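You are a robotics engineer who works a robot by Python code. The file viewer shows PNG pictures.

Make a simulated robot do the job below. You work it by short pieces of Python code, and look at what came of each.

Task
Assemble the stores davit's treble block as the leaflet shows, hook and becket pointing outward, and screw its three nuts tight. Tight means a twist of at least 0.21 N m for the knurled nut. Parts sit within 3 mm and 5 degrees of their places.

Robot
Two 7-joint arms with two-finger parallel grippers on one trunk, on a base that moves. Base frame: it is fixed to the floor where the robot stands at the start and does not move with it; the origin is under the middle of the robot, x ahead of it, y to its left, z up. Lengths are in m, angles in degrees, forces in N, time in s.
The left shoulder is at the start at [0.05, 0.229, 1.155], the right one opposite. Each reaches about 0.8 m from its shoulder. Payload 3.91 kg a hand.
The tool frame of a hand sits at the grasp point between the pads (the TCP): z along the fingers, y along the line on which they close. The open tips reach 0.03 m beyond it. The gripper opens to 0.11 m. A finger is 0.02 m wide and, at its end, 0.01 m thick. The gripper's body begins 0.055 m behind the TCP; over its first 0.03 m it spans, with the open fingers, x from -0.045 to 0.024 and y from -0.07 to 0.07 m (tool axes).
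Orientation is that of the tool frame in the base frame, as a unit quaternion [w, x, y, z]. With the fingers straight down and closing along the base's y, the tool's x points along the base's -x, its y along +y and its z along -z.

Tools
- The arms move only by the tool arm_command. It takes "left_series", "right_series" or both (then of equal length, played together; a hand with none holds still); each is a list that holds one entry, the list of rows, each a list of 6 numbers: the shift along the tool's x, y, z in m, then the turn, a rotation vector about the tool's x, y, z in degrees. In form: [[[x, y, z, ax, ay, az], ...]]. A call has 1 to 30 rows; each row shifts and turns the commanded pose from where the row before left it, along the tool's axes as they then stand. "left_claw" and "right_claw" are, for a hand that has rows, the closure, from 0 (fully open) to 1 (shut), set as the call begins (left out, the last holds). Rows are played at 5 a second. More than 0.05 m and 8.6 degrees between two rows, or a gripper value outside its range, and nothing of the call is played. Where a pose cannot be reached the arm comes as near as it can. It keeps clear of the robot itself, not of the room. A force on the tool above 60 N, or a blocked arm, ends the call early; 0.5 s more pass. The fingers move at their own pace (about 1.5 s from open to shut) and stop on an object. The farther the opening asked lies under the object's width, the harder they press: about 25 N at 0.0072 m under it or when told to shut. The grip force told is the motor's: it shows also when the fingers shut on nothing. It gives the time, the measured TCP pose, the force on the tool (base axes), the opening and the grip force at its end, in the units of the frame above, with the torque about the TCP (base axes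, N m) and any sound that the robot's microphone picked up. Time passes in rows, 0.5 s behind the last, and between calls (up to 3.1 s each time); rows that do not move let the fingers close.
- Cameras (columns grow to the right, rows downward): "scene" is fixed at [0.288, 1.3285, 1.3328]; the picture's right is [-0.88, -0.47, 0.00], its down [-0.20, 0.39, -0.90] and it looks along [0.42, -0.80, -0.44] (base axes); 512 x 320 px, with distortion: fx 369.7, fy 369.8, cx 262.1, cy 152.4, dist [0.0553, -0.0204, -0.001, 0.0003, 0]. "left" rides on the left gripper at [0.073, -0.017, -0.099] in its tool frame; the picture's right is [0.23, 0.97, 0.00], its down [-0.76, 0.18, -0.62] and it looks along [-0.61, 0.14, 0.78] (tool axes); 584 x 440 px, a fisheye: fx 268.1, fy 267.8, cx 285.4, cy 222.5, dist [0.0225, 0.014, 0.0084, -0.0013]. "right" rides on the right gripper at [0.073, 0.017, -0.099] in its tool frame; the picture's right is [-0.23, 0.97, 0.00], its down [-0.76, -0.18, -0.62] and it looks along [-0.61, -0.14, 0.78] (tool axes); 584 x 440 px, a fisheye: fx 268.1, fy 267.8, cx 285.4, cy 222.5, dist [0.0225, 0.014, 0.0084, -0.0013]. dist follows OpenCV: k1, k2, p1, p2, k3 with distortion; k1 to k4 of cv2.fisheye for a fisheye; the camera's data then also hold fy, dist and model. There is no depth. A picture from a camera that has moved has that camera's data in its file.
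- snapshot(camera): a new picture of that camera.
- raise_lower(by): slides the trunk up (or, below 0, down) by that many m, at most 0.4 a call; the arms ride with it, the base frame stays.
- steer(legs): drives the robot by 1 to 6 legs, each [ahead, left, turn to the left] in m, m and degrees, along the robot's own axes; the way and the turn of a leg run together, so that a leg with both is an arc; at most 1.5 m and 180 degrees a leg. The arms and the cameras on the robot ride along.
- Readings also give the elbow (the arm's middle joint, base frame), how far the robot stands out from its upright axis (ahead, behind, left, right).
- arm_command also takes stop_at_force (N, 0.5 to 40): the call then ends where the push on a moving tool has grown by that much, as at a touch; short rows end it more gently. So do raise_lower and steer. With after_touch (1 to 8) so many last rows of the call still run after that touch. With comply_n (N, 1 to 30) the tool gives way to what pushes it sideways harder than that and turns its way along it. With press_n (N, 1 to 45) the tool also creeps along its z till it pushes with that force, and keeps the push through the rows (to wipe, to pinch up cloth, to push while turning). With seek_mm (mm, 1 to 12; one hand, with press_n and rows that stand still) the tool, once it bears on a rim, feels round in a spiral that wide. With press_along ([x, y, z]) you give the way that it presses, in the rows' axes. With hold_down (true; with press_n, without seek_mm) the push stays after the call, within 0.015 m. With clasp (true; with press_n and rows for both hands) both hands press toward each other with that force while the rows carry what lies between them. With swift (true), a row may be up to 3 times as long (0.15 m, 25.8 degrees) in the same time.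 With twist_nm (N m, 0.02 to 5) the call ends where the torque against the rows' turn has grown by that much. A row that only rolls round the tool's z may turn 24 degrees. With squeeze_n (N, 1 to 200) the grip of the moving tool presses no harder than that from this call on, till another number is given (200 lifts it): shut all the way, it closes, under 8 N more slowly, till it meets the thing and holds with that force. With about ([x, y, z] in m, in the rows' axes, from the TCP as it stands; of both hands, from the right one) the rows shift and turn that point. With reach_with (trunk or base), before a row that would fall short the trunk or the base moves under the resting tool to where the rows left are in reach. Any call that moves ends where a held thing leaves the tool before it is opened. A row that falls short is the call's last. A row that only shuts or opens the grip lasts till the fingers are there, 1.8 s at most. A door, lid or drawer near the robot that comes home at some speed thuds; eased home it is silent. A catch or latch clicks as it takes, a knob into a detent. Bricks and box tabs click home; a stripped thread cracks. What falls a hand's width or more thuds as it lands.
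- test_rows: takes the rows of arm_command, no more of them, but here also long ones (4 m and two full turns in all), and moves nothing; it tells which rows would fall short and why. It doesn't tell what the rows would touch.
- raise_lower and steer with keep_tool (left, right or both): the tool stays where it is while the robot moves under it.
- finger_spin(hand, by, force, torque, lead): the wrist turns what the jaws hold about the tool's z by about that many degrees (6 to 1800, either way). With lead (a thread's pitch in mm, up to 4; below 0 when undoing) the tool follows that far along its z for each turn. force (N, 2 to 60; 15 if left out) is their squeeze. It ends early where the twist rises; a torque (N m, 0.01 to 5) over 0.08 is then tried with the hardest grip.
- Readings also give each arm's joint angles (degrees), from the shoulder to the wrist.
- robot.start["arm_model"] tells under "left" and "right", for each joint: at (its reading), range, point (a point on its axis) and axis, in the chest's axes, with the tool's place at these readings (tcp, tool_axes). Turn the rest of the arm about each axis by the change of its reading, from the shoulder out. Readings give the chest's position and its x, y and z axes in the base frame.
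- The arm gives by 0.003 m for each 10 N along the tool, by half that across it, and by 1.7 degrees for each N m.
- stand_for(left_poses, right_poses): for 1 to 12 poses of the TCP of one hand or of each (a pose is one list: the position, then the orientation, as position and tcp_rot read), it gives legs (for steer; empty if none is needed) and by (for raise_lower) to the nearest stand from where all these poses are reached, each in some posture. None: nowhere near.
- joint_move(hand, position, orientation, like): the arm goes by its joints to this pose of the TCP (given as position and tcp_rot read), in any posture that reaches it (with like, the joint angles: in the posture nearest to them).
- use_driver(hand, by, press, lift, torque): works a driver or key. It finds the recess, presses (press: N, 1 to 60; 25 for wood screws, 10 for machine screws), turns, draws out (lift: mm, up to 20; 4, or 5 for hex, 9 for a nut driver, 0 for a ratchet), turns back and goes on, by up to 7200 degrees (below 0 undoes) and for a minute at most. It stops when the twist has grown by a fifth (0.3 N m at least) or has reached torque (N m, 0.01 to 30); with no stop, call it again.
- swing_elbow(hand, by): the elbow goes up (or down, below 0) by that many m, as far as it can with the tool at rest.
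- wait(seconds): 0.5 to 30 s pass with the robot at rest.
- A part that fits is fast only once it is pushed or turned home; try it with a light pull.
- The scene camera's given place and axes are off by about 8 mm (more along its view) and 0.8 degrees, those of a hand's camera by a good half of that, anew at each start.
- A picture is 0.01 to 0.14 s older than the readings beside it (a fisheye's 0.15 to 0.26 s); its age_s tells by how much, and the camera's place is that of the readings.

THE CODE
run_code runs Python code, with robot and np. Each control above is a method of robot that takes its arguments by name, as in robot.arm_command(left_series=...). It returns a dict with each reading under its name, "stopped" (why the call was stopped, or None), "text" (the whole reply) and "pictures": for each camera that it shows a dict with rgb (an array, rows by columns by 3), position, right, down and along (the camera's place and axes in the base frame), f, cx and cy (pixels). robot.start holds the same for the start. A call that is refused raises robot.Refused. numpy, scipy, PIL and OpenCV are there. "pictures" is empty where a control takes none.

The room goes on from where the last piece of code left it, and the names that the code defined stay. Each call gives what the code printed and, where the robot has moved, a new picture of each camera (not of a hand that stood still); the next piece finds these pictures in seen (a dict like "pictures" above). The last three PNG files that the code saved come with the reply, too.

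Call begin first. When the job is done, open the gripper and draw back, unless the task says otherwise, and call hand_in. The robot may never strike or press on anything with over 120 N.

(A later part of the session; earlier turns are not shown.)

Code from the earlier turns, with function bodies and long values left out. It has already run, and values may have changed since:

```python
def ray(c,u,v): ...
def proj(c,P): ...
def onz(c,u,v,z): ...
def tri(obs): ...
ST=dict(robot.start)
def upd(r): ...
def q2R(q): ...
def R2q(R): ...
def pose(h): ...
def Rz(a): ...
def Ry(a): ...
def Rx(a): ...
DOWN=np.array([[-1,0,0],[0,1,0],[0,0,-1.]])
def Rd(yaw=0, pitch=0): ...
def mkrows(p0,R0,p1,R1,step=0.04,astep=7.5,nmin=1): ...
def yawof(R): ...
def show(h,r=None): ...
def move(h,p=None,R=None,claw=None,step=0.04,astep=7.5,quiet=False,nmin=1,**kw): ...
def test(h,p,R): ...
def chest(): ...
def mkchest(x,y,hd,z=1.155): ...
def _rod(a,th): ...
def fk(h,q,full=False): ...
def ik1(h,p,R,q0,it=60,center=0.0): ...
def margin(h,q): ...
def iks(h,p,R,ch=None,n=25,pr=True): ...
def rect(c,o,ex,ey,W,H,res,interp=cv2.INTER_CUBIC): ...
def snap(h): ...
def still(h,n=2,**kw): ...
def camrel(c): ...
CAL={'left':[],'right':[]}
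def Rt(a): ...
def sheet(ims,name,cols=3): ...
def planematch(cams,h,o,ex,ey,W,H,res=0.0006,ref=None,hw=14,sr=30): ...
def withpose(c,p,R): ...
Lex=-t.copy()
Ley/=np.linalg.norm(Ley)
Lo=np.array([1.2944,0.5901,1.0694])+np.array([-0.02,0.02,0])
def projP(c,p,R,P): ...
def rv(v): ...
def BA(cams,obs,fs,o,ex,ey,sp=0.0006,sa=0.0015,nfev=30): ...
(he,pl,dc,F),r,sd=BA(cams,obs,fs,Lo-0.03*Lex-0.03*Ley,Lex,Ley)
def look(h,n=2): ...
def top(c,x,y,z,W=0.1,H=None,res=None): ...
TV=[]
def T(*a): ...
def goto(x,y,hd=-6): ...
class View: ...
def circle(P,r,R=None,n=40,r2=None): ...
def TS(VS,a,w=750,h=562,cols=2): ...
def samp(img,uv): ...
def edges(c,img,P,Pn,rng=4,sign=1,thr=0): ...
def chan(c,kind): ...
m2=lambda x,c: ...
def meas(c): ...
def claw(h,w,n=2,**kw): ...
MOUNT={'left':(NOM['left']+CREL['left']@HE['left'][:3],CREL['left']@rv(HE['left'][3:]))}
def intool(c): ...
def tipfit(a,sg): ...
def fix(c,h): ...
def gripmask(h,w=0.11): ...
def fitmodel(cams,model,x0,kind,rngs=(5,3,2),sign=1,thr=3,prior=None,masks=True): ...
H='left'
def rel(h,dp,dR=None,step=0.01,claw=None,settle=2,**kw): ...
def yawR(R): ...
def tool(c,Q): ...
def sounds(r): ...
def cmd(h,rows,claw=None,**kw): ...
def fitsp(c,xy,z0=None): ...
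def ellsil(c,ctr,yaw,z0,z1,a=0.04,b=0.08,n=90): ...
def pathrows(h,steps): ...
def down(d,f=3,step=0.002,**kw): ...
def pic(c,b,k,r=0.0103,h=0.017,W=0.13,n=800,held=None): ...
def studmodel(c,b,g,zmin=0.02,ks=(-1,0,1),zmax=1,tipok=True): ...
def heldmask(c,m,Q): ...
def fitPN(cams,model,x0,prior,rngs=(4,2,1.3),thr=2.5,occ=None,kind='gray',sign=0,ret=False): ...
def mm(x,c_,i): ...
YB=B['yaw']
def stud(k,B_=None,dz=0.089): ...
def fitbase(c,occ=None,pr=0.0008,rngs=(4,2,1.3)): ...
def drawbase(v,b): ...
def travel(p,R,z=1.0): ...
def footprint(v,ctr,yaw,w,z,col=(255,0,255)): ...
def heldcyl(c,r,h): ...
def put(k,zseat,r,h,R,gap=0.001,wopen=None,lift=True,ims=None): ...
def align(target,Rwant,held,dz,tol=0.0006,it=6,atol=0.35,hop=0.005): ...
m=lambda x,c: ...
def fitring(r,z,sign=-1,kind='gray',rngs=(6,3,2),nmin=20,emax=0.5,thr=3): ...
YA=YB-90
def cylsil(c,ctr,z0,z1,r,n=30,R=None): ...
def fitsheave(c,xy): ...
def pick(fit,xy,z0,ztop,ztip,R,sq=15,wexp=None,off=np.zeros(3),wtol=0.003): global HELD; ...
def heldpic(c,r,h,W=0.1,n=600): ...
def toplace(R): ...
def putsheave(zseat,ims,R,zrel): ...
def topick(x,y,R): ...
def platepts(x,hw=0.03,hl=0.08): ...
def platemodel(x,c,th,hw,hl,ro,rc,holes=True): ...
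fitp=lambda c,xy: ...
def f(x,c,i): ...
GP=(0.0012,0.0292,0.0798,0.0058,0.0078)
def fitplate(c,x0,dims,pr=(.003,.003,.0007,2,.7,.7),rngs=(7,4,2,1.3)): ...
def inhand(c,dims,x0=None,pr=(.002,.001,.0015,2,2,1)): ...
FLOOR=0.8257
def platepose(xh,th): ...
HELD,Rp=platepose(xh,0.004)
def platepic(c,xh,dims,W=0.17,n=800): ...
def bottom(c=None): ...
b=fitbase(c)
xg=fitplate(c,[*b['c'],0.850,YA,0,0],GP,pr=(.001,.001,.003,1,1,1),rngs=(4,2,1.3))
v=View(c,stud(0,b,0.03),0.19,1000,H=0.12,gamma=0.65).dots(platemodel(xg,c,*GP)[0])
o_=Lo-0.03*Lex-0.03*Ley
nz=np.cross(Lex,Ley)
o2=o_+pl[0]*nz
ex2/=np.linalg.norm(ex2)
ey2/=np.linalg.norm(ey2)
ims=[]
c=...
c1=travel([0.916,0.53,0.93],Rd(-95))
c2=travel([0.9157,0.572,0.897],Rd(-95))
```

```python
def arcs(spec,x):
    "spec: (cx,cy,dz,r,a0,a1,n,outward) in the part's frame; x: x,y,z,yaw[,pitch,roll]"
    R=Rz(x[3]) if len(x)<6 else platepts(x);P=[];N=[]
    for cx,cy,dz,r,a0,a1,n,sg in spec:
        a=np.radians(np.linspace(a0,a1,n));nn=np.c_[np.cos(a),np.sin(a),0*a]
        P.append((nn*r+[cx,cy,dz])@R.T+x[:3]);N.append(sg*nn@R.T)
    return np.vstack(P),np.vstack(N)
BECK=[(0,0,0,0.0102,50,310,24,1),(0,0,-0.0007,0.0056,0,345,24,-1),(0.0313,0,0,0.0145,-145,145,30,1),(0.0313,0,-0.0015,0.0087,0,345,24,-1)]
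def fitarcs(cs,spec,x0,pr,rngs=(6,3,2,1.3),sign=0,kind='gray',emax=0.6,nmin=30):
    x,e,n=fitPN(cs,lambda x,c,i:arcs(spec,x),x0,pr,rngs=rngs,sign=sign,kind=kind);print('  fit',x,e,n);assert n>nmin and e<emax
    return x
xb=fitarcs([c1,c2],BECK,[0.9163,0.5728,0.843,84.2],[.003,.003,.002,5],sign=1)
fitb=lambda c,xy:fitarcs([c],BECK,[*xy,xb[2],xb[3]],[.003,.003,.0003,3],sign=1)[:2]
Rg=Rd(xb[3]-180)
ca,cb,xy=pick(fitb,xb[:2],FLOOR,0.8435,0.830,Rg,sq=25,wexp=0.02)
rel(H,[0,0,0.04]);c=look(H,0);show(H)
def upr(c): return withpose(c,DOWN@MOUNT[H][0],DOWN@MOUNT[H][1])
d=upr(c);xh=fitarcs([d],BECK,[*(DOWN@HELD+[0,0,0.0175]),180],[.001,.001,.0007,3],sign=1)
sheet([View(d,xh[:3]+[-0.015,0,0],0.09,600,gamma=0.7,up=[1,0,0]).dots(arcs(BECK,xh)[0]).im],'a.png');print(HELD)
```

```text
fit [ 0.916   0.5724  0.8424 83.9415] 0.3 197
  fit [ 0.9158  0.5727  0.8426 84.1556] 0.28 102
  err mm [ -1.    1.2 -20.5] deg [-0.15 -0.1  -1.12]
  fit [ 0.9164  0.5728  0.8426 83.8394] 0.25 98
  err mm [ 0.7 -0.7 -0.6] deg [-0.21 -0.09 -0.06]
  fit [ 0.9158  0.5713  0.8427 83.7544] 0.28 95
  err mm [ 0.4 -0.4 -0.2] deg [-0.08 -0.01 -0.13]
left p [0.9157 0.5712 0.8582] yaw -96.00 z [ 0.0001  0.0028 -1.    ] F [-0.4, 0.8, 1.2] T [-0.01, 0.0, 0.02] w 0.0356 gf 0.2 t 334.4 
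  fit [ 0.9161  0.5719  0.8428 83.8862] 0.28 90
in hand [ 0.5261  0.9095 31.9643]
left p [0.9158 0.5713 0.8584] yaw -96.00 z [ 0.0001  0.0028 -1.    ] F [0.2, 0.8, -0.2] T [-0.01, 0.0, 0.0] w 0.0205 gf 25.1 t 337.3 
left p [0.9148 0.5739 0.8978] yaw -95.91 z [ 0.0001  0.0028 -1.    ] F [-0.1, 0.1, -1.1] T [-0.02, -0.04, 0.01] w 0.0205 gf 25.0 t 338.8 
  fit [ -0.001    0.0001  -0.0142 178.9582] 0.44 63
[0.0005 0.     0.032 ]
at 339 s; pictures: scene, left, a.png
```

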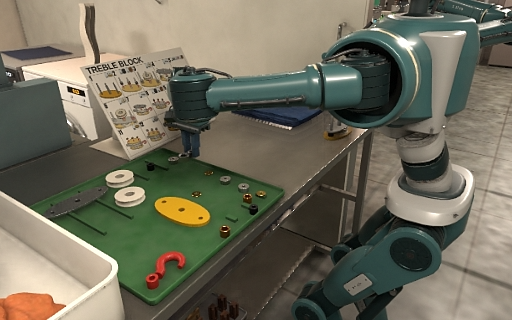

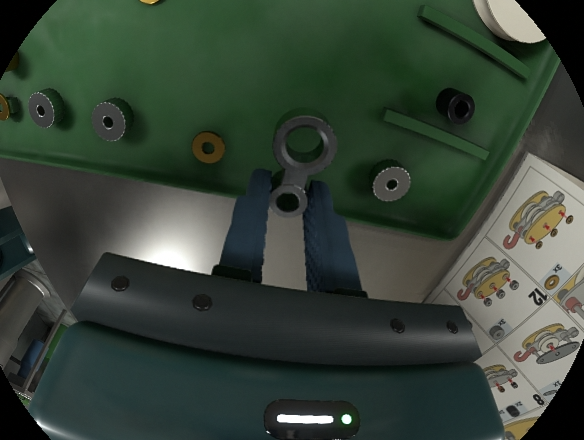

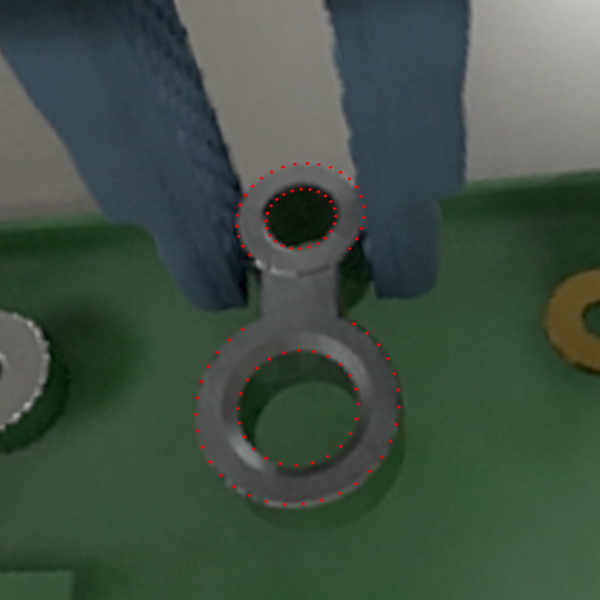

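```python
EXTRA=[]
def heldcyl(c,r,h):
    hp=c['P']+c['R']@HELD;out=[np.vstack([circle(hp,r),circle(hp+[0,0,h],r)])]
    for off,rr in EXTRA:
        q=hp+c['R']@np.array(off);out.append(np.vstack([circle(q,rr),circle(q+[0,0,h],rr),out[0]]))
    return out
def put(k,zseat,r,h,R,gap=0.001,wopen=None,lift=True,ims=None,held_up=0.02,tol=0.0006):
    s=stud(k);travel(s+[0,0,held_up]-R@HELD,R)
    c,t=align(lambda c:stud(k,fitbase(c,heldcyl(c,r,h))),R,HELD,0.005,tol=tol,atol=0.45)
    ims.append(pic(c,fitbase(c,heldcyl(c,r,h)),k,r,h,n=600))
    assert np.hypot(*(t-c['P']-c['R']@HELD)[:2])<0.001
    rr=down(min(0.017,0.923-zseat-gap));assert not rr['stopped'],rr['stopped']
    while True:
        d=bottom()[2]-zseat-gap
        if d<0.001: break
        rr=down(min(d,0.04),4,0.003)
        if rr['stopped'] or d<=0.04: break
    c=look(H);d=bottom(c)[2]-zseat;print('over seat mm',d*1e3);assert d<gap+0.003
    if not lift: return c
    claw(H,wopen,6);rel(H,[0,0,0.975-c['P'][2]],step=0.015);c=look(H,0);b=fitbase(c);print(b);ims.append(pic(c,b,k,r=0,n=600));return c
EXTRA=[([0.0313,0,0],0.016)];R=Rd(YA+0.8);toplace(R);ims=[]
try: c=put(1,0.851,0.0103,0.0175,R,gap=0.0005,wopen=0.032,ims=ims)
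finally: EXTRA=[];sheet(ims,'a.png')
xb=fitarcs([c],BECK[2:],[*stud(1)[:2],0.868,YB+90],[.0005,.0005,.001,5],sign=0,nmin=20);print('becket off axis',xb[3]-(YB+90))
```

```text
base [0.28, 0.2242, -6.1] None
  err mm [  0.1   1.8 -13.6] deg [-0.11  0.02  0.  ]
  err mm [ 1.6 -2.2  0. ] deg [-0.06  0.    0.01]
  err mm [ 0.6 -0.4  0.6] deg [-0.1   0.01  0.04]
  err mm [-1.   0.6 -1.3] deg [-0.16 -0.    0.02]
  err mm [ 0.2 -0.3 -0.3] deg [-0.16  0.05  0.03]
left p [0.6388 0.1505 0.9374] yaw -98.60 z [ 0.0002  0.0028 -1.    ] F [0.5, 0.6, -0.9] T [-0.02, 0.03, 0.0] w 0.0204 gf 25.6 t 353.6 
left p [0.6412 0.1508 0.8978] yaw -98.60 z [ 0.0002  0.0028 -1.    ] F [-1.1, 0.0, -1.2] T [0.0, -0.03, -0.01] w 0.0204 gf 25.3 t 356.8 
!! stopped in row 5 (left hand): the force on the tool changed by as much as was asked; the commanded pose now lies on the row's line, as far along as the tool got
left p [0.6402 0.1504 0.8856] yaw -98.60 z [ 0.0015  0.0013 -1.    ] F [0.5, 0.2, 0.7] T [0.03, 0.03, 0.01] w 0.0204 gf 25.6 t 358.5 STOP:stopped in row 5 (left hand): the force on the tool changed by as much as was asked; the commanded pose now lies on the row's line, as far along as the tool got
over seat mm 2.0072161487539875
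{'c': array([0.6307, 0.0926]), 'yaw': np.float64(-9.15), 'z': np.float64(0.8290525726192273), 'e': 0.17, 'n': 141}
  fit [ 0.6403  0.1518  0.8684 79.6271] 0.42 45
becket off axis -1.0329065124159769
at 363 s; pictures: scene, right, left, a.png
```

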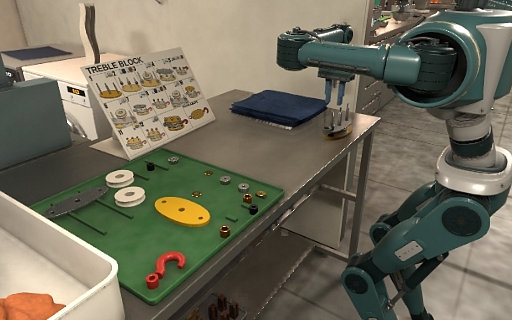

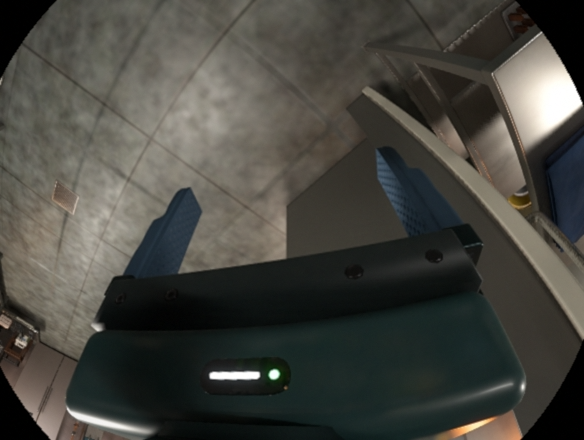

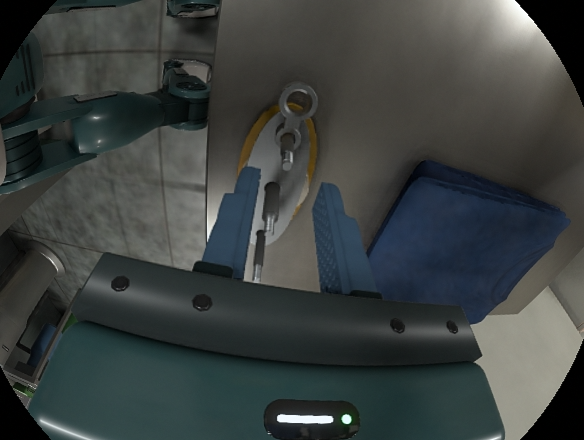

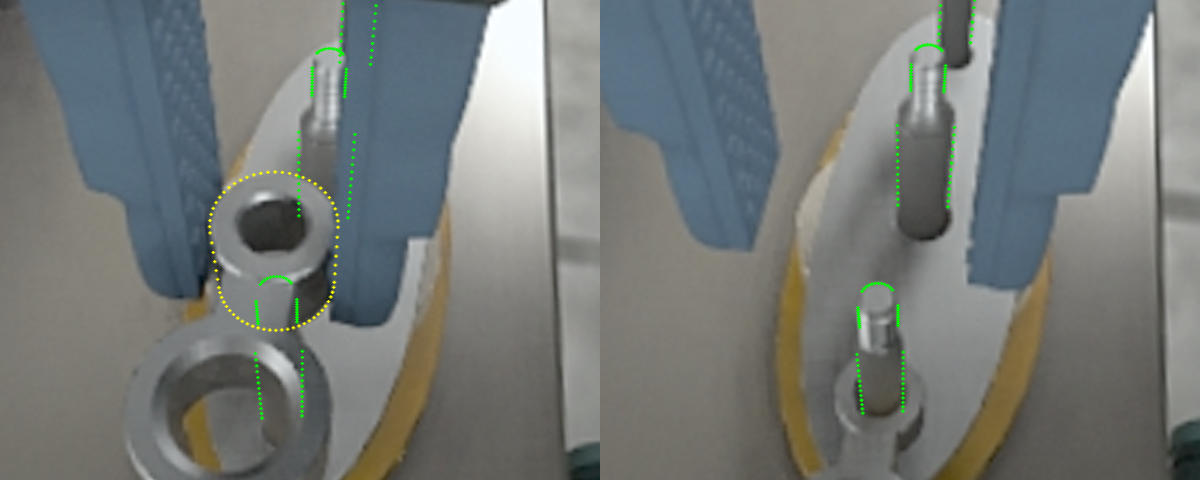

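```python
topick(0.30,0.52,Rd(-6));claw(H,0.10,1)
c1=travel([0.76,0.90,1.02],Rd(-6));c2=travel([0.70,0.96,1.03],Rd(-6));c3=travel([0.76,0.90,0.95],Rd(-6));print(ST['left_elbow'])
sheet([c.get('rgb') for c in(c1,c2)],'a.png')
```

```text
base [0.2994, 0.5309, -6.0] None
[0.494, 1.0406, 1.1542]
at 380 s; pictures: scene, right, left, a.png
```

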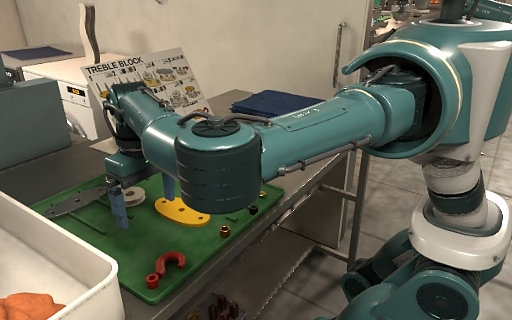

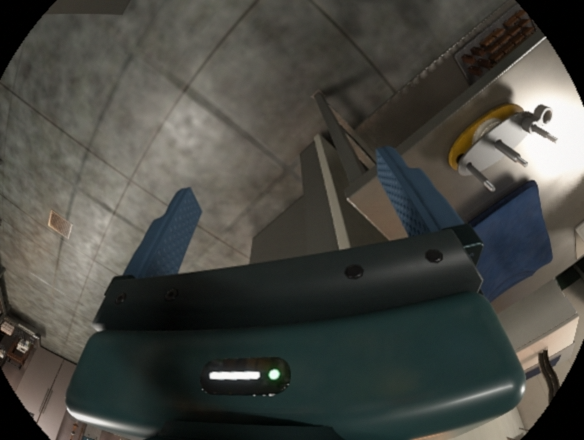

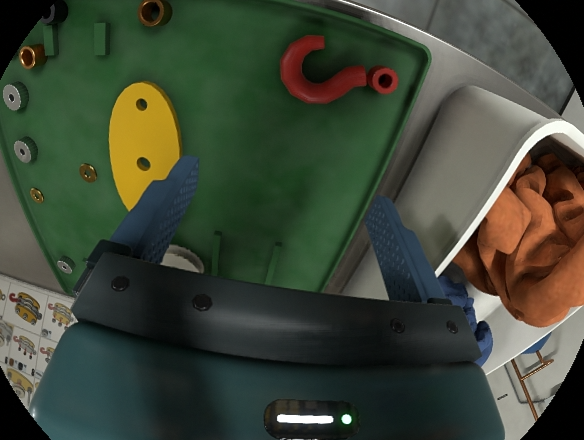

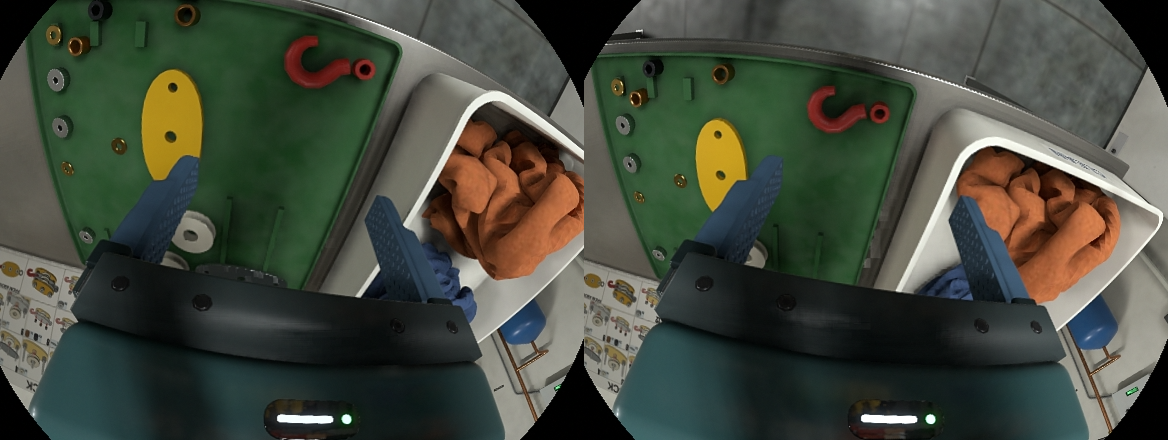

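```python
print(tri([(c1,488,94),(c2,977-584,141),(c3,548,123)]))
for z in(0.93,0.95,0.97): print(z,onz(c1,400,237,z),onz(c2,920-584,235,z),onz(c3,480,216,z))
print('eye',tri([(c1,364.5,70),(c2,879-584,113.5),(c3,384,81)]))
sheet([top(c,0.70,0.935,0.8345,0.12,0.08,res=0.00016) for c in(c1,c2,c3)],'a.png',2)
```

```text
(array([0.683 , 1.0412, 0.9347]), [array([-2.1, -1.2]), array([ 1. , -0.1]), array([1.5, 1.8])])
0.93 [0.8363 1.0225 0.93  ] [0.7883 1.0184 0.93  ] [0.7547 1.0291 0.93  ]
0.95 [0.8198 1.0085 0.95  ] [0.7716 1.0114 0.95  ] [0.7425 1.0061 0.95  ]
0.97 [0.8032 0.9945 0.97  ] [0.7548 1.0045 0.97  ] [0.7302 0.9832 0.97  ]
eye (array([0.6998, 0.9671, 0.8426]), [array([-0.4, -0.8]), array([0.4, 0.5]), array([0.1, 0.3])])
at 380 s; pictures: a.png
```

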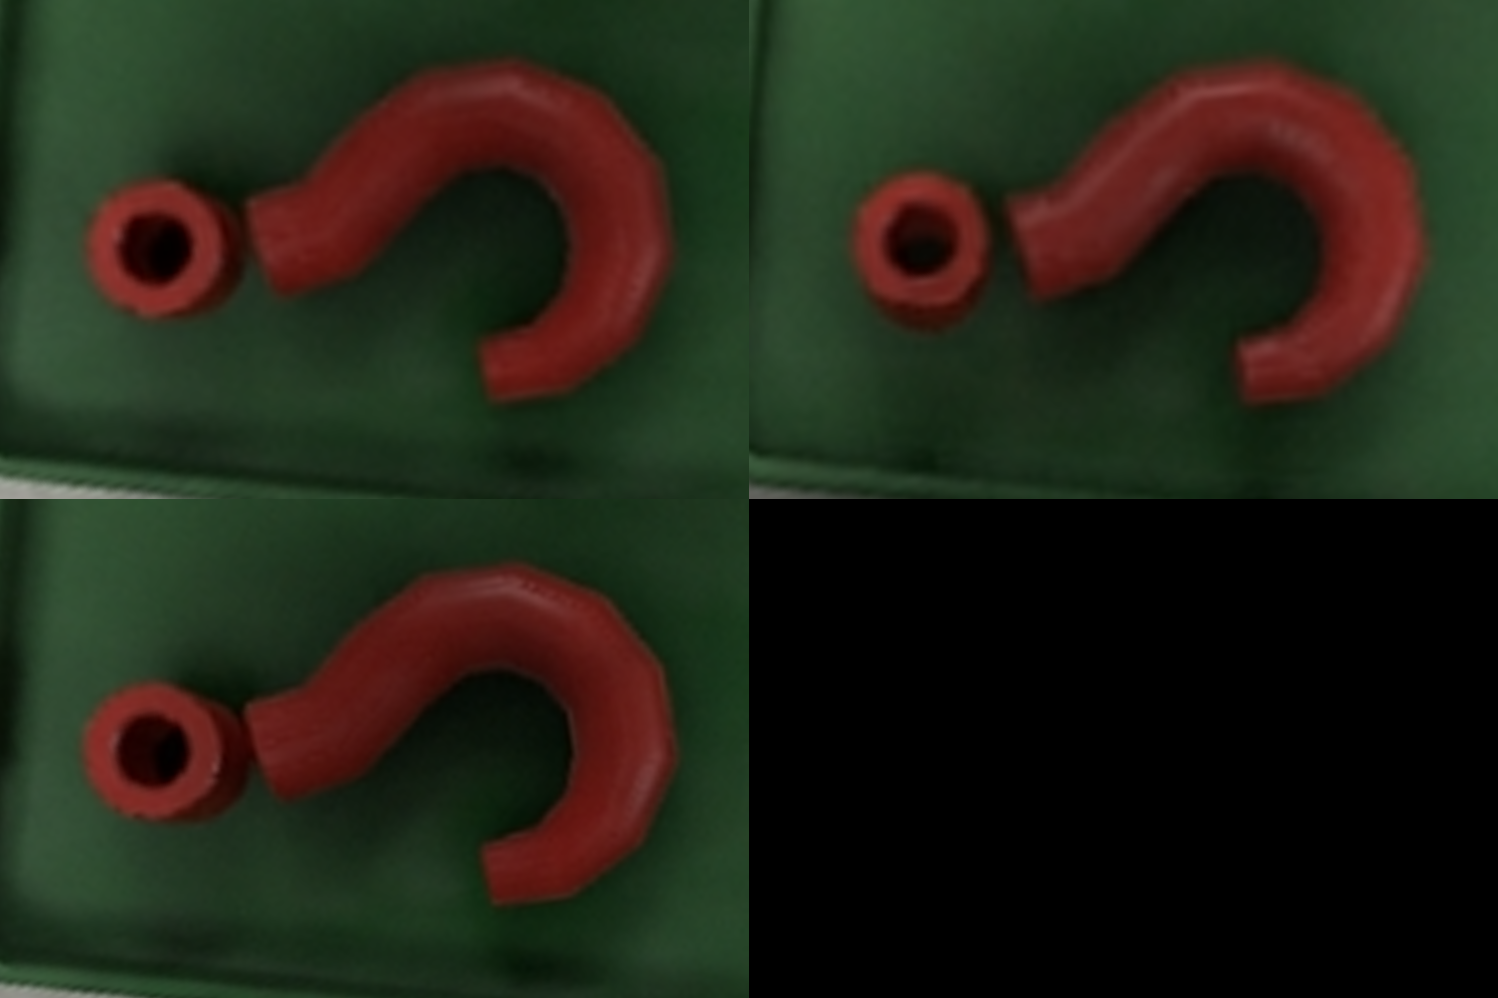

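```python
LEAN=-15
print(test(H,[0.70,0.964,0.86],Rd(-88.9,LEAN)))
iks(H,[0.70,0.964,0.86],Rd(-88.9,LEAN),n=10)
for st in[(0.28,0.22,-6,1.155),(0.26,0.08,-6,1.155),(0.26,0.08,-6,1.24)]:
    for z in(0.885,0.97):
        print(st,z);iks(H,[0.62,0.03,z],Rd(YA,LEAN),ch=mkchest(*st),n=6)
```

```text
every row is in reach
   [ 13.  79. -27. 110.  63. -89. -57.] margin 26 elbow [0.44 1.05 1.1 ]
   [  34.  -10.   51.  110.  -46. -107. -151.] margin 8 elbow [0.55 0.69 0.91]
(0.28, 0.22, -6, 1.155) 0.885
(0.28, 0.22, -6, 1.155) 0.97
(0.26, 0.08, -6, 1.155) 0.885
(0.26, 0.08, -6, 1.155) 0.97
(0.26, 0.08, -6, 1.24) 0.885
   [  76.    3. -107.   90.   75.  -88.   -1.] margin 26 elbow [0.63 0.27 1.16]
   [  57.    5.  -85.   90. -125.  106.  170.] margin 2 elbow [0.59 0.28 1.07]
(0.26, 0.08, -6, 1.24) 0.97
at 380 s; pictures: scene
```

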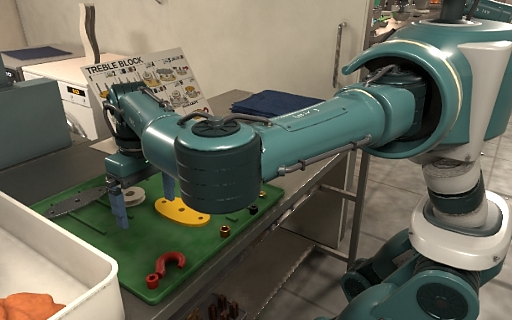

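```python
def ikn(h,p,R,st,q0):
    c,C=mkchest(*st);q,e,el=ik1(h,C.T@(np.array(p)-c),C.T@R,q0);q,e,el=ik1(h,C.T@(np.array(p)-c),C.T@R,q,it=25,center=15)
    return np.round(q),round(e,4),round(margin(h,q)),np.round(c+C@el,2)
for st in[(0.28,0.22,-6,1.155),(0.26,0.12,-6,1.155)]:
    for z in(0.885,0.97,1.0):
        print(st,z,ikn(H,[0.62,0.03,z],Rd(YA,LEAN),st,[85,2,-90,90,87,-95,0]))
```

```text
(0.28, 0.22, -6, 1.155) 0.885 (array([  84.,  -23., -101.,   65.,   88.,  -95.,   -5.]), np.float64(0.0), 0, array([0.61, 0.28, 1.12]))
(0.28, 0.22, -6, 1.155) 0.97 (array([ 100.,  -22., -100.,   68.,  102.,  -95.,   -5.]), np.float64(0.0), 1, array([0.61, 0.28, 1.2 ]))
(0.28, 0.22, -6, 1.155) 1.0 (array([ 105.,  -22., -100.,   68.,  107.,  -96.,   -6.]), np.float64(0.0), 1, array([0.61, 0.28, 1.22]))
(0.26, 0.12, -6, 1.155) 0.885 (array([  91.,   -4., -106.,   89.,   91.,  -89.,   -1.]), np.float64(0.0), 19, array([0.64, 0.27, 1.15]))
(0.26, 0.12, -6, 1.155) 0.97 (array([ 105.,   -4., -105.,   91.,  104.,  -90.,   -2.]), np.float64(0.0), 19, array([0.63, 0.27, 1.23]))
(0.26, 0.12, -6, 1.155) 1.0 (array([ 109.,   -3., -104.,   91.,  109.,  -90.,   -4.]), np.float64(0.0), 20, array([0.62, 0.27, 1.25]))
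at 380 s; pictures: none, as the robot has not moved
```

```python
LEAN=-18
_chan=chan
def chan(c,kind):
    if kind=='R': return c['rgb'][...,0].astype(float)
    return _chan(c,kind)
EYE=[(0,0,0,0.0104,100,260,20,1),(0,0,-0.0007,0.0056,0,345,24,-1)]
xe=fitarcs([c1,c2,c3],EYE,[0.6998,0.9671,0.8426,-89],[.002,.002,.002,.01],sign=1,kind='R')
claw(H,0.036,1);Rg=Rd(-88.9,LEAN);PAD=np.array([0,0,0.020])
move(H,[0.72,0.93,0.99],Rg)
c=travel(np.r_[xe[:2],0.8387+0.045]-Rg@PAD,Rg)
fite=lambda c,xy:fitarcs([c],EYE,[*xy,xe[2],-89],[.003,.003,.0002,.01],sign=1,kind='R',nmin=20)[:2]
xy=fite(c,xe[:2])
c,t=align(lambda c:np.r_[fite(c,xy),0.8387],Rg,PAD,0.022,tol=0.0009,it=3,atol=0.5);show(H)
sheet([View(c,[xy[0],xy[1]-0.025,0.84],0.12,700,gamma=0.7).dots(arcs(EYE,[*t[:2],xe[2],-89])[0],(255,255,0)).im],'a.png')
```

```text
fit [  0.699    0.967    0.8446 -89.    ] 0.2 132
left p [0.7213 0.929  0.9898] yaw -89.24 z [-0.0062  0.3086 -0.9512] F [-0.3, -0.4, -0.7] T [0.0, 0.02, 0.01] w 0.036 gf 0.0 t 383.5 
  fit [  0.6998   0.967    0.8446 -89.    ] 0.29 44
  fit [  0.6998   0.967    0.8446 -89.    ] 0.25 44
  err mm [  0.1  -1.8 -21.9] deg [ 0.2  -0.06 -0.15]
  fit [  0.6993   0.9675   0.8446 -89.    ] 0.18 44
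  err mm [ 0.2  1.5 -1.1] deg [ 0.12 -0.03 -0.12]
  fit [  0.6981   0.9683   0.8446 -89.    ] 0.29 44
  err mm [-0.3 -0.1  1.6] deg [ 0.12 -0.07 -0.13]
left p [0.6981 0.9621 0.8784] yaw -88.76 z [-0.0075  0.3059 -0.952 ] F [-0.3, 0.2, -0.3] T [0.02, -0.03, -0.02] w 0.036 gf 0.0 t 388.7
at 389 s; pictures: scene, left, a.png
```

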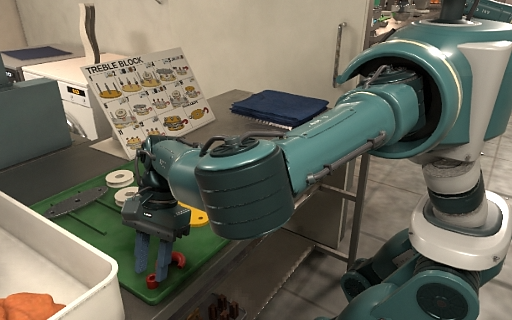

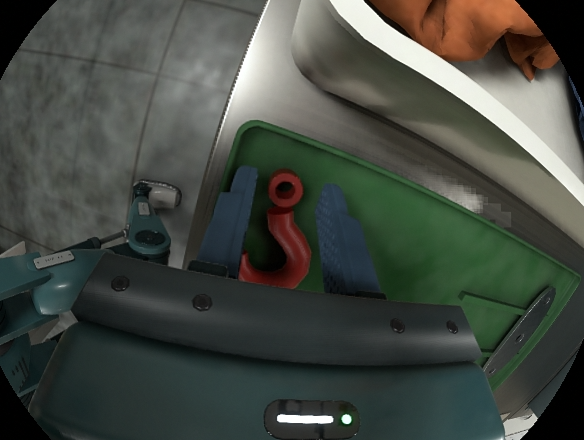

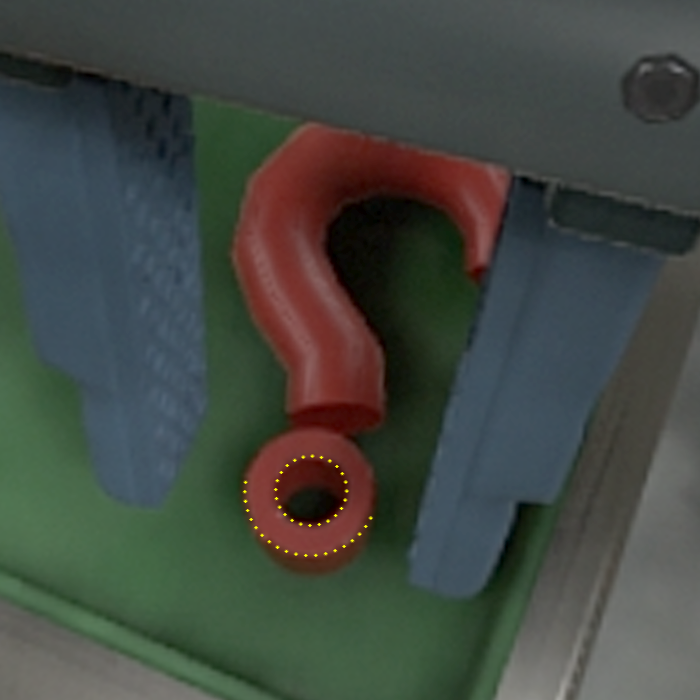

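```python
claw(H,0.030,3);c=look(H,0)
r=down((c['P']+c['R']@PAD)[2]-0.8395,4,0.002);c=look(H);xy=fite(c,xy);print((c['P']+c['R']@PAD),xy)
assert (c['P']+c['R']@PAD)[2]<0.842
HELD=tool(c,[*xy,xe[2]-0.018]);print(HELD);HELD[1]=0;RH=c['R'].T@Rz(-88.9);chook0=c
claw(H,0,9,squeeze_n=30);show(H);ca=look(H,0)
rel(H,[0,0,0.03]);rel(H,[0.02,-0.04,0.02]);cb=look(H,0);show(H)
def intool(c): return withpose(c,*MOUNT[c['h']])
sheet([View(intool(k),HELD+[-0.02,0,-0.01],0.1,500,gamma=0.7,up=[-1,0,0]).circ(HELD+RH@[0,0,0.018],0.0104,(255,255,0),RH).im for k in(chook0,ca,cb)],'a.png')
```

```text
left p [0.6992 0.9615 0.8604] yaw -88.74 z [-0.0103  0.3112 -0.9503] F [-0.3, -0.3, -0.1] T [-0.02, 0.0, 0.02] w 0.0299 gf 0.0 t 392.1 
  fit [  0.6995   0.9673   0.8446 -89.    ] 0.24 41
[0.6991 0.9675 0.8402] [0.6995 0.9673]
[-0.0044  0.0005  0.0329]
left p [0.6994 0.9613 0.8606] yaw -88.74 z [-0.0103  0.3112 -0.9503] F [0.3, 0.9, -0.5] T [0.02, -0.02, 0.04] w 0.0208 gf 24.9 t 395.0 
left p [0.7189 0.9209 0.9097] yaw -88.82 z [-0.0101  0.3141 -0.9493] F [0.1, -0.2, -2.3] T [0.06, 0.01, -0.01] w 0.0192 gf 25.2 t 397.9
at 398 s; pictures: scene, left, a.png
```

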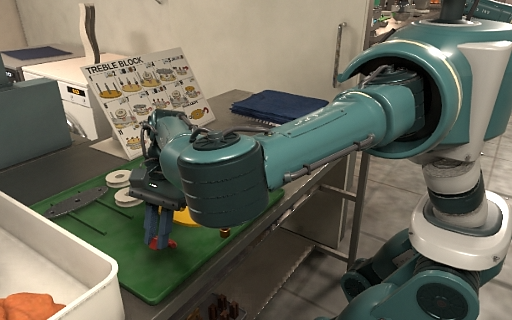

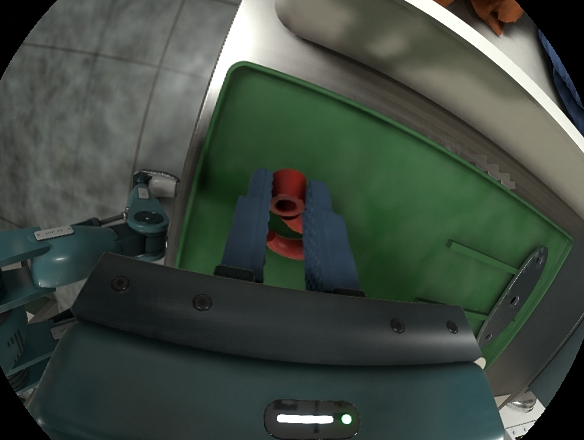

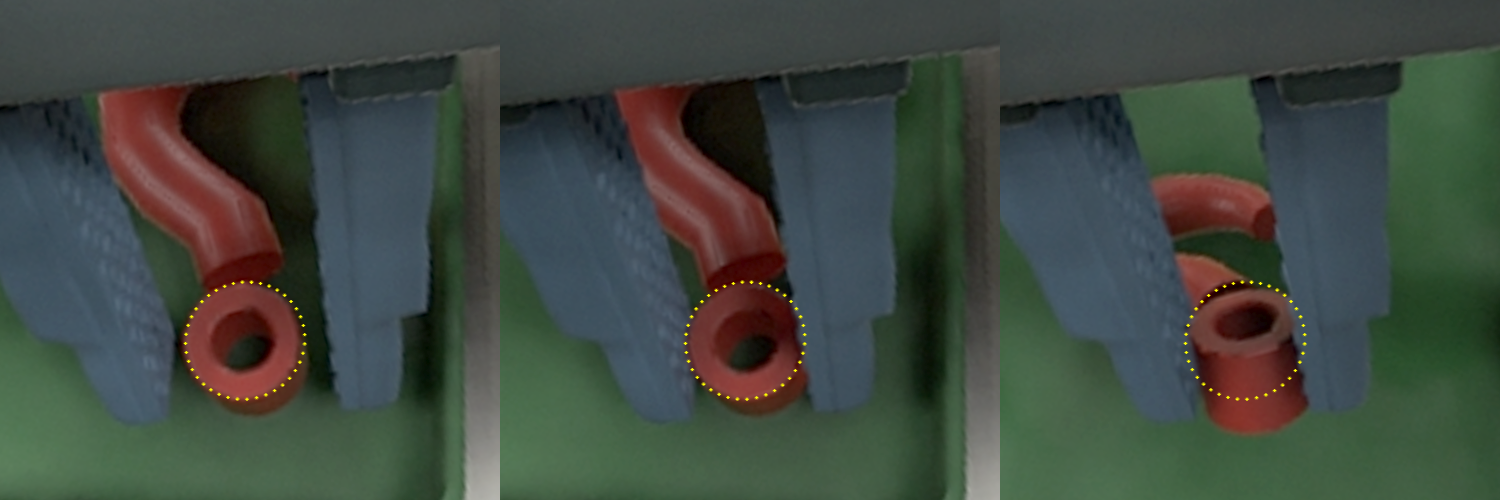

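```python
r=down(0.03,6,0.003);c=look(H);print(c['P'])
if not r['stopped']: r=down(c['P'][2]-0.8605,6,0.002);c=look(H);print(c['P'])
sheet([View(intool(c),HELD+[-0.02,0,-0.01],0.1,500,gamma=0.7,up=[-1,0,0]).circ(HELD+RH@[0,0,0.018],0.0104,(255,255,0),RH).im],'a.png')
```

```text
!! stopped in row 4 (left hand): the force on the tool changed by as much as was asked; the commanded pose now lies on the row's line, as far along as the tool got
left p [0.7205 0.9219 0.9029] yaw -88.82 z [-0.0101  0.3141 -0.9493] F [-0.4, 0.5, -2.2] T [0.01, 0.05, 0.02] w 0.0192 gf 25.3 t 399.3 STOP:stopped in row 4 (left hand): the force on the tool changed by as much as was asked; the commanded pose now lies on the row's line, as far along as the tool got
[0.7203 0.9216 0.9024]
at 400 s; pictures: scene, left, a.png
```

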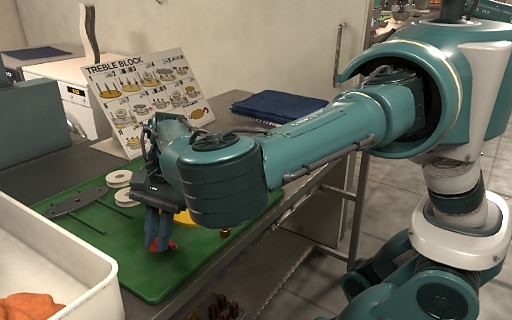

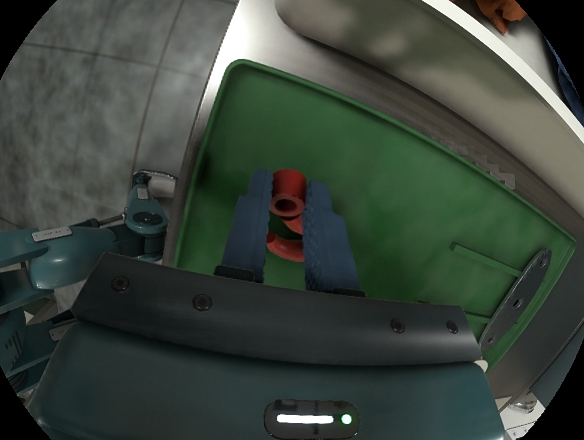

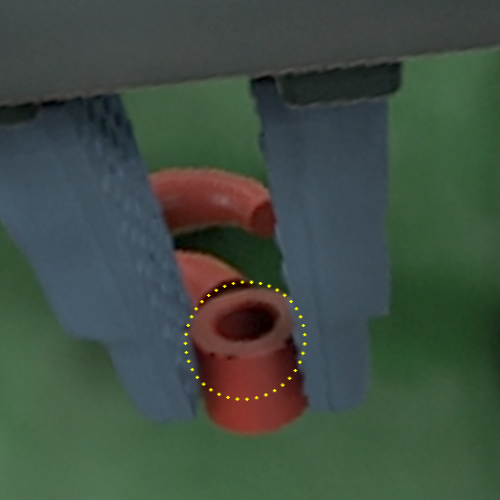

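```python
p,R=pose(H);L=0.078;h0=p[2]-0.8605;rows=[]
hs=np.linspace(h0,0.001,22);ys=np.sqrt(L**2-hs**2)
for i in range(21): rows.append([*(R.T@np.array([0,ys[i+1]-ys[i],hs[i+1]-hs[i]])),0,0,0])
r=cmd(H,rows,stop_at_force=12);show(H);c=look(H);print(c['P'],ST['left_mean force'])
sheet([View(intool(c),HELD+[-0.02,0,-0.01],0.1,500,gamma=0.7,up=[-1,0,0]).circ(HELD+RH@[0,0,0.018],0.0104,(255,255,0),RH).im],'a.png')
```

```text
left p [0.7182 0.9343 0.8627] yaw -88.74 z [-0.0103  0.3086 -0.9512] F [0.1, 2.5, 1.8] T [-0.07, -0.06, 0.06] w 0.0192 gf 25.1 t 404.4 
[0.719  0.9338 0.8623] [-0.13, 2.02, 2.22]
at 405 s; pictures: scene, left, a.png
```

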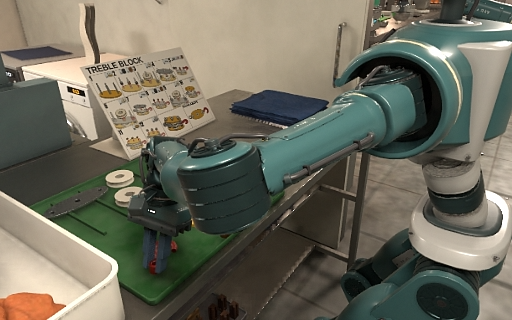

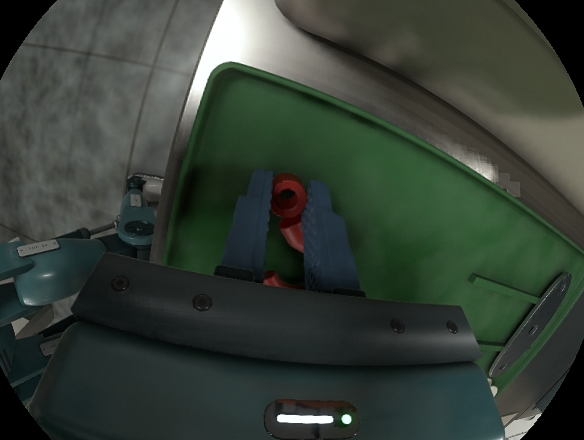

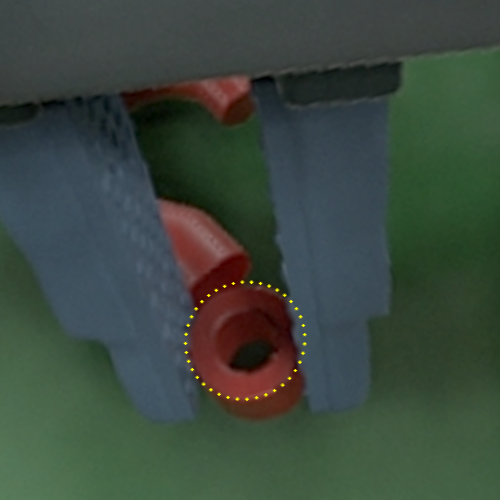

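```python
claw(H,0.034,6);rel(H,[0,0,0.05]);claw(H,0.09,1)
c1=travel([0.75,0.86,0.94],Rd(-44));c2=travel([0.72,0.90,0.94],Rd(-30))
sheet([top(c,0.725,0.905,0.835,0.12,0.10,res=0.00016) for c in(c1,c2)],'a.png',2)
```

```text
at 415 s; pictures: scene, left, a.png
```

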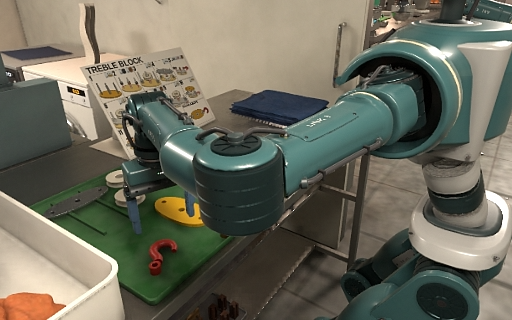

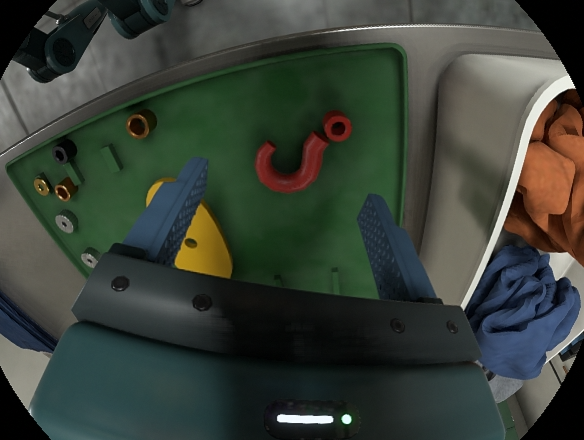

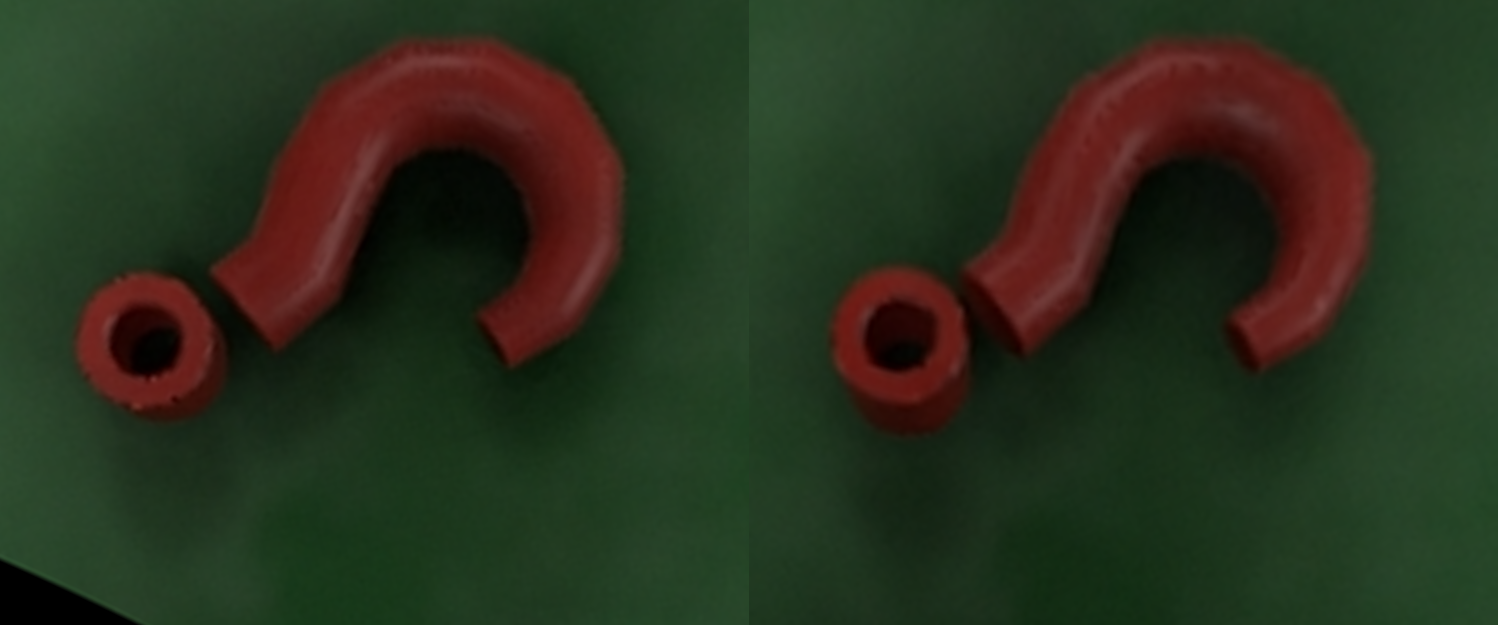

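```python
def hk(px):
    q=np.array(px,float);v=np.c_[(q[:,0]-174.4)*0.00016,-(q[:,1]-251)*0.00016,0*q[:,0]];return v@Rz(-1.1).T
segs=[[(250,202),(303,184),(350,128),(420,77),(515,64),(606,100),(664,167),(677,256),(645,341),(574,395),(494,407),(482,348),(538,328),(570,288),(574,232),(558,192),(522,170),(480,172),(440,198),(362,275),(290,301)]]
HP=[];HN=[]
for s in segs:
    V=hk(s)
    for a,b in zip(V[:-1],V[1:]):
        L=np.linalg.norm(b-a);d=(b-a)/L
        for u in np.arange(0.0015,L-0.001,0.002): HP.append(a+d*u+[0,0,-0.009]);HN.append([-d[1],d[0],0])
HP=np.array(HP);HN=np.array(HN)
def hookmodel(x):
    R=Rz(x[3]) if len(x)<6 else platepts(x);P,N=arcs(EYE,x);return np.vstack([P,HP@R.T+x[:3]]),np.vstack([N,HN@R.T])
def fithook(cs,x0,pr=(.003,.003,.0005,4),rngs=(6,3,2,1.3)):
    x,e,n=fitPN(cs,lambda x,c,i:hookmodel(x),x0,pr,rngs=rngs,sign=1,kind='R');print('  hook',x,e,n);assert n>40 and e<0.8
    return x
print('old');fithook([c3],[0.6998,0.9671,0.844,-88.9])
xk=fithook([c1,c2],[0.7195,0.939,0.844,-69])
GRIP=np.array([0.0355,0.0108,0]);GANG=45
g=xk[:3]+Rz(xk[3])@GRIP;print(g)
sheet([footprint(View(c,g-[0,0,0.009],0.12,600,gamma=0.7).dots(hookmodel(xk)[0],(255,255,0)),g,xk[3]+GANG,0.028,0.835,(0,255,255)).im for c in(c1,c2)],'a.png')
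```

```text
old
  hook [  0.699    0.9671   0.8442 -88.1265] 0.2 144
  hook [  0.7187   0.9398   0.8442 -65.3447] 0.37 276
[0.7433 0.9121 0.8442]
at 415 s; pictures: a.png
```

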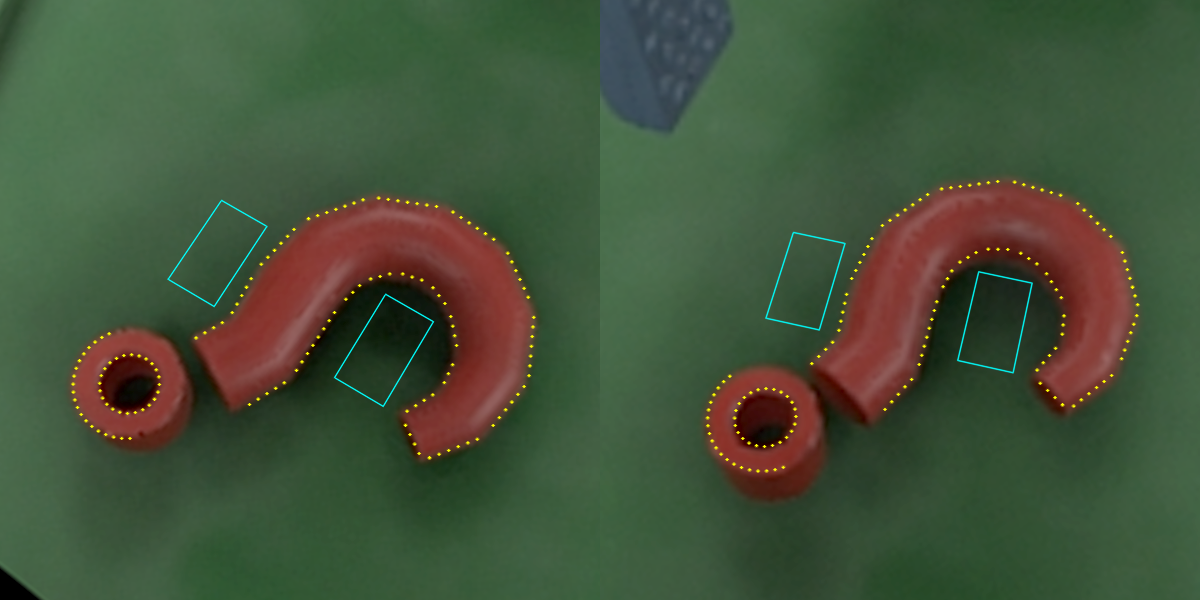

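```python
GRIP=np.array([0.0322,0.0103,0]);GANG=41
Rg=Rd(xk[3]+GANG);claw(H,0.026,1);g=xk[:3]+Rz(xk[3])@GRIP
c=travel([g[0],g[1],0.895],Rg)
def fitg(c,xy):
    global xk
    xk=fithook([c],xk,pr=(.002,.002,.0003,2));return (xk[:3]+Rz(xk[3])@GRIP)[:2]
ca,cb,xy=pick(fitg,g[:2],FLOOR,0.844,0.8287,Rg,sq=30,wexp=0.017,wtol=0.004)
x0=np.r_[DOWN@tool(ca,xk[:3]),-GANG,0,0];print(x0)
xh0=fithook([upr(cb)],x0,pr=(.002,.002,.0007,5,2,2))
rel(H,[0,0,0.03]);c=look(H,0);show(H)
d=upr(c);xh=fithook([d],xh0,pr=(.002,.002,.001,3,3,3))
sheet([View(upr(k),xh[:3]+[0.02,-0.02,-0.01],0.12,600,gamma=0.7,up=[1,0,0]).dots(hookmodel(x)[0],(255,255,0)).im for k,x in((cb,xh0),(c,xh))],'a.png')
```

```text
hook [  0.7184   0.9402   0.8443 -65.9759] 0.28 106
  err mm [  0.6   0.1 -17.1] deg [-0.01  0.18 -0.26]
  hook [  0.7168   0.9396   0.8443 -65.0215] 0.34 105
  err mm [-0.9 -0.4  1.6] deg [-0.15  0.01  0.3 ]
  hook [  0.7183   0.941    0.8444 -65.6659] 0.35 99
  err mm [ 0.7 -0.7 -0.3] deg [-0.13  0.01  0.32]
  hook [  0.7186   0.9402   0.8444 -65.2814] 0.33 103
  err mm [0.1 0.4 1.2] deg [-0.14 -0.07 -0.24]
left p [0.7408 0.9147 0.8578] yaw -24.01 z [-0.0015  0.0024 -1.    ] F [-0.6, -0.8, 0.3] T [-0.03, -0.03, -0.01] w 0.0255 gf 0.1 t 424.1 
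  hook [  0.7186   0.9403   0.8443 -65.6528] 0.34 85
in hand [-0.7801  0.1324 32.3932]
left p [0.7409 0.9145 0.8581] yaw -24.01 z [-0.0015  0.0024 -1.    ] F [1.2, -0.4, 0.6] T [0.0, -0.01, 0.05] w 0.0174 gf 25.0 t 426.8 
[ -0.0302   0.0138  -0.0139 -41.       0.       0.    ]
  hook [ -0.0311   0.0134  -0.014  -39.0208  -1.0949   1.8268] 0.28 83
left p [0.7406 0.914  0.8873] yaw -24.13 z [-0.0011  0.0043 -1.    ] F [0.3, 0.0, -1.3] T [0.04, 0.03, -0.01] w 0.0174 gf 24.9 t 428.1 
  hook [ -0.0309   0.0134  -0.0145 -39.4666  -1.3452   2.726 ] 0.38 82
at 428 s; pictures: scene, left, a.png
```

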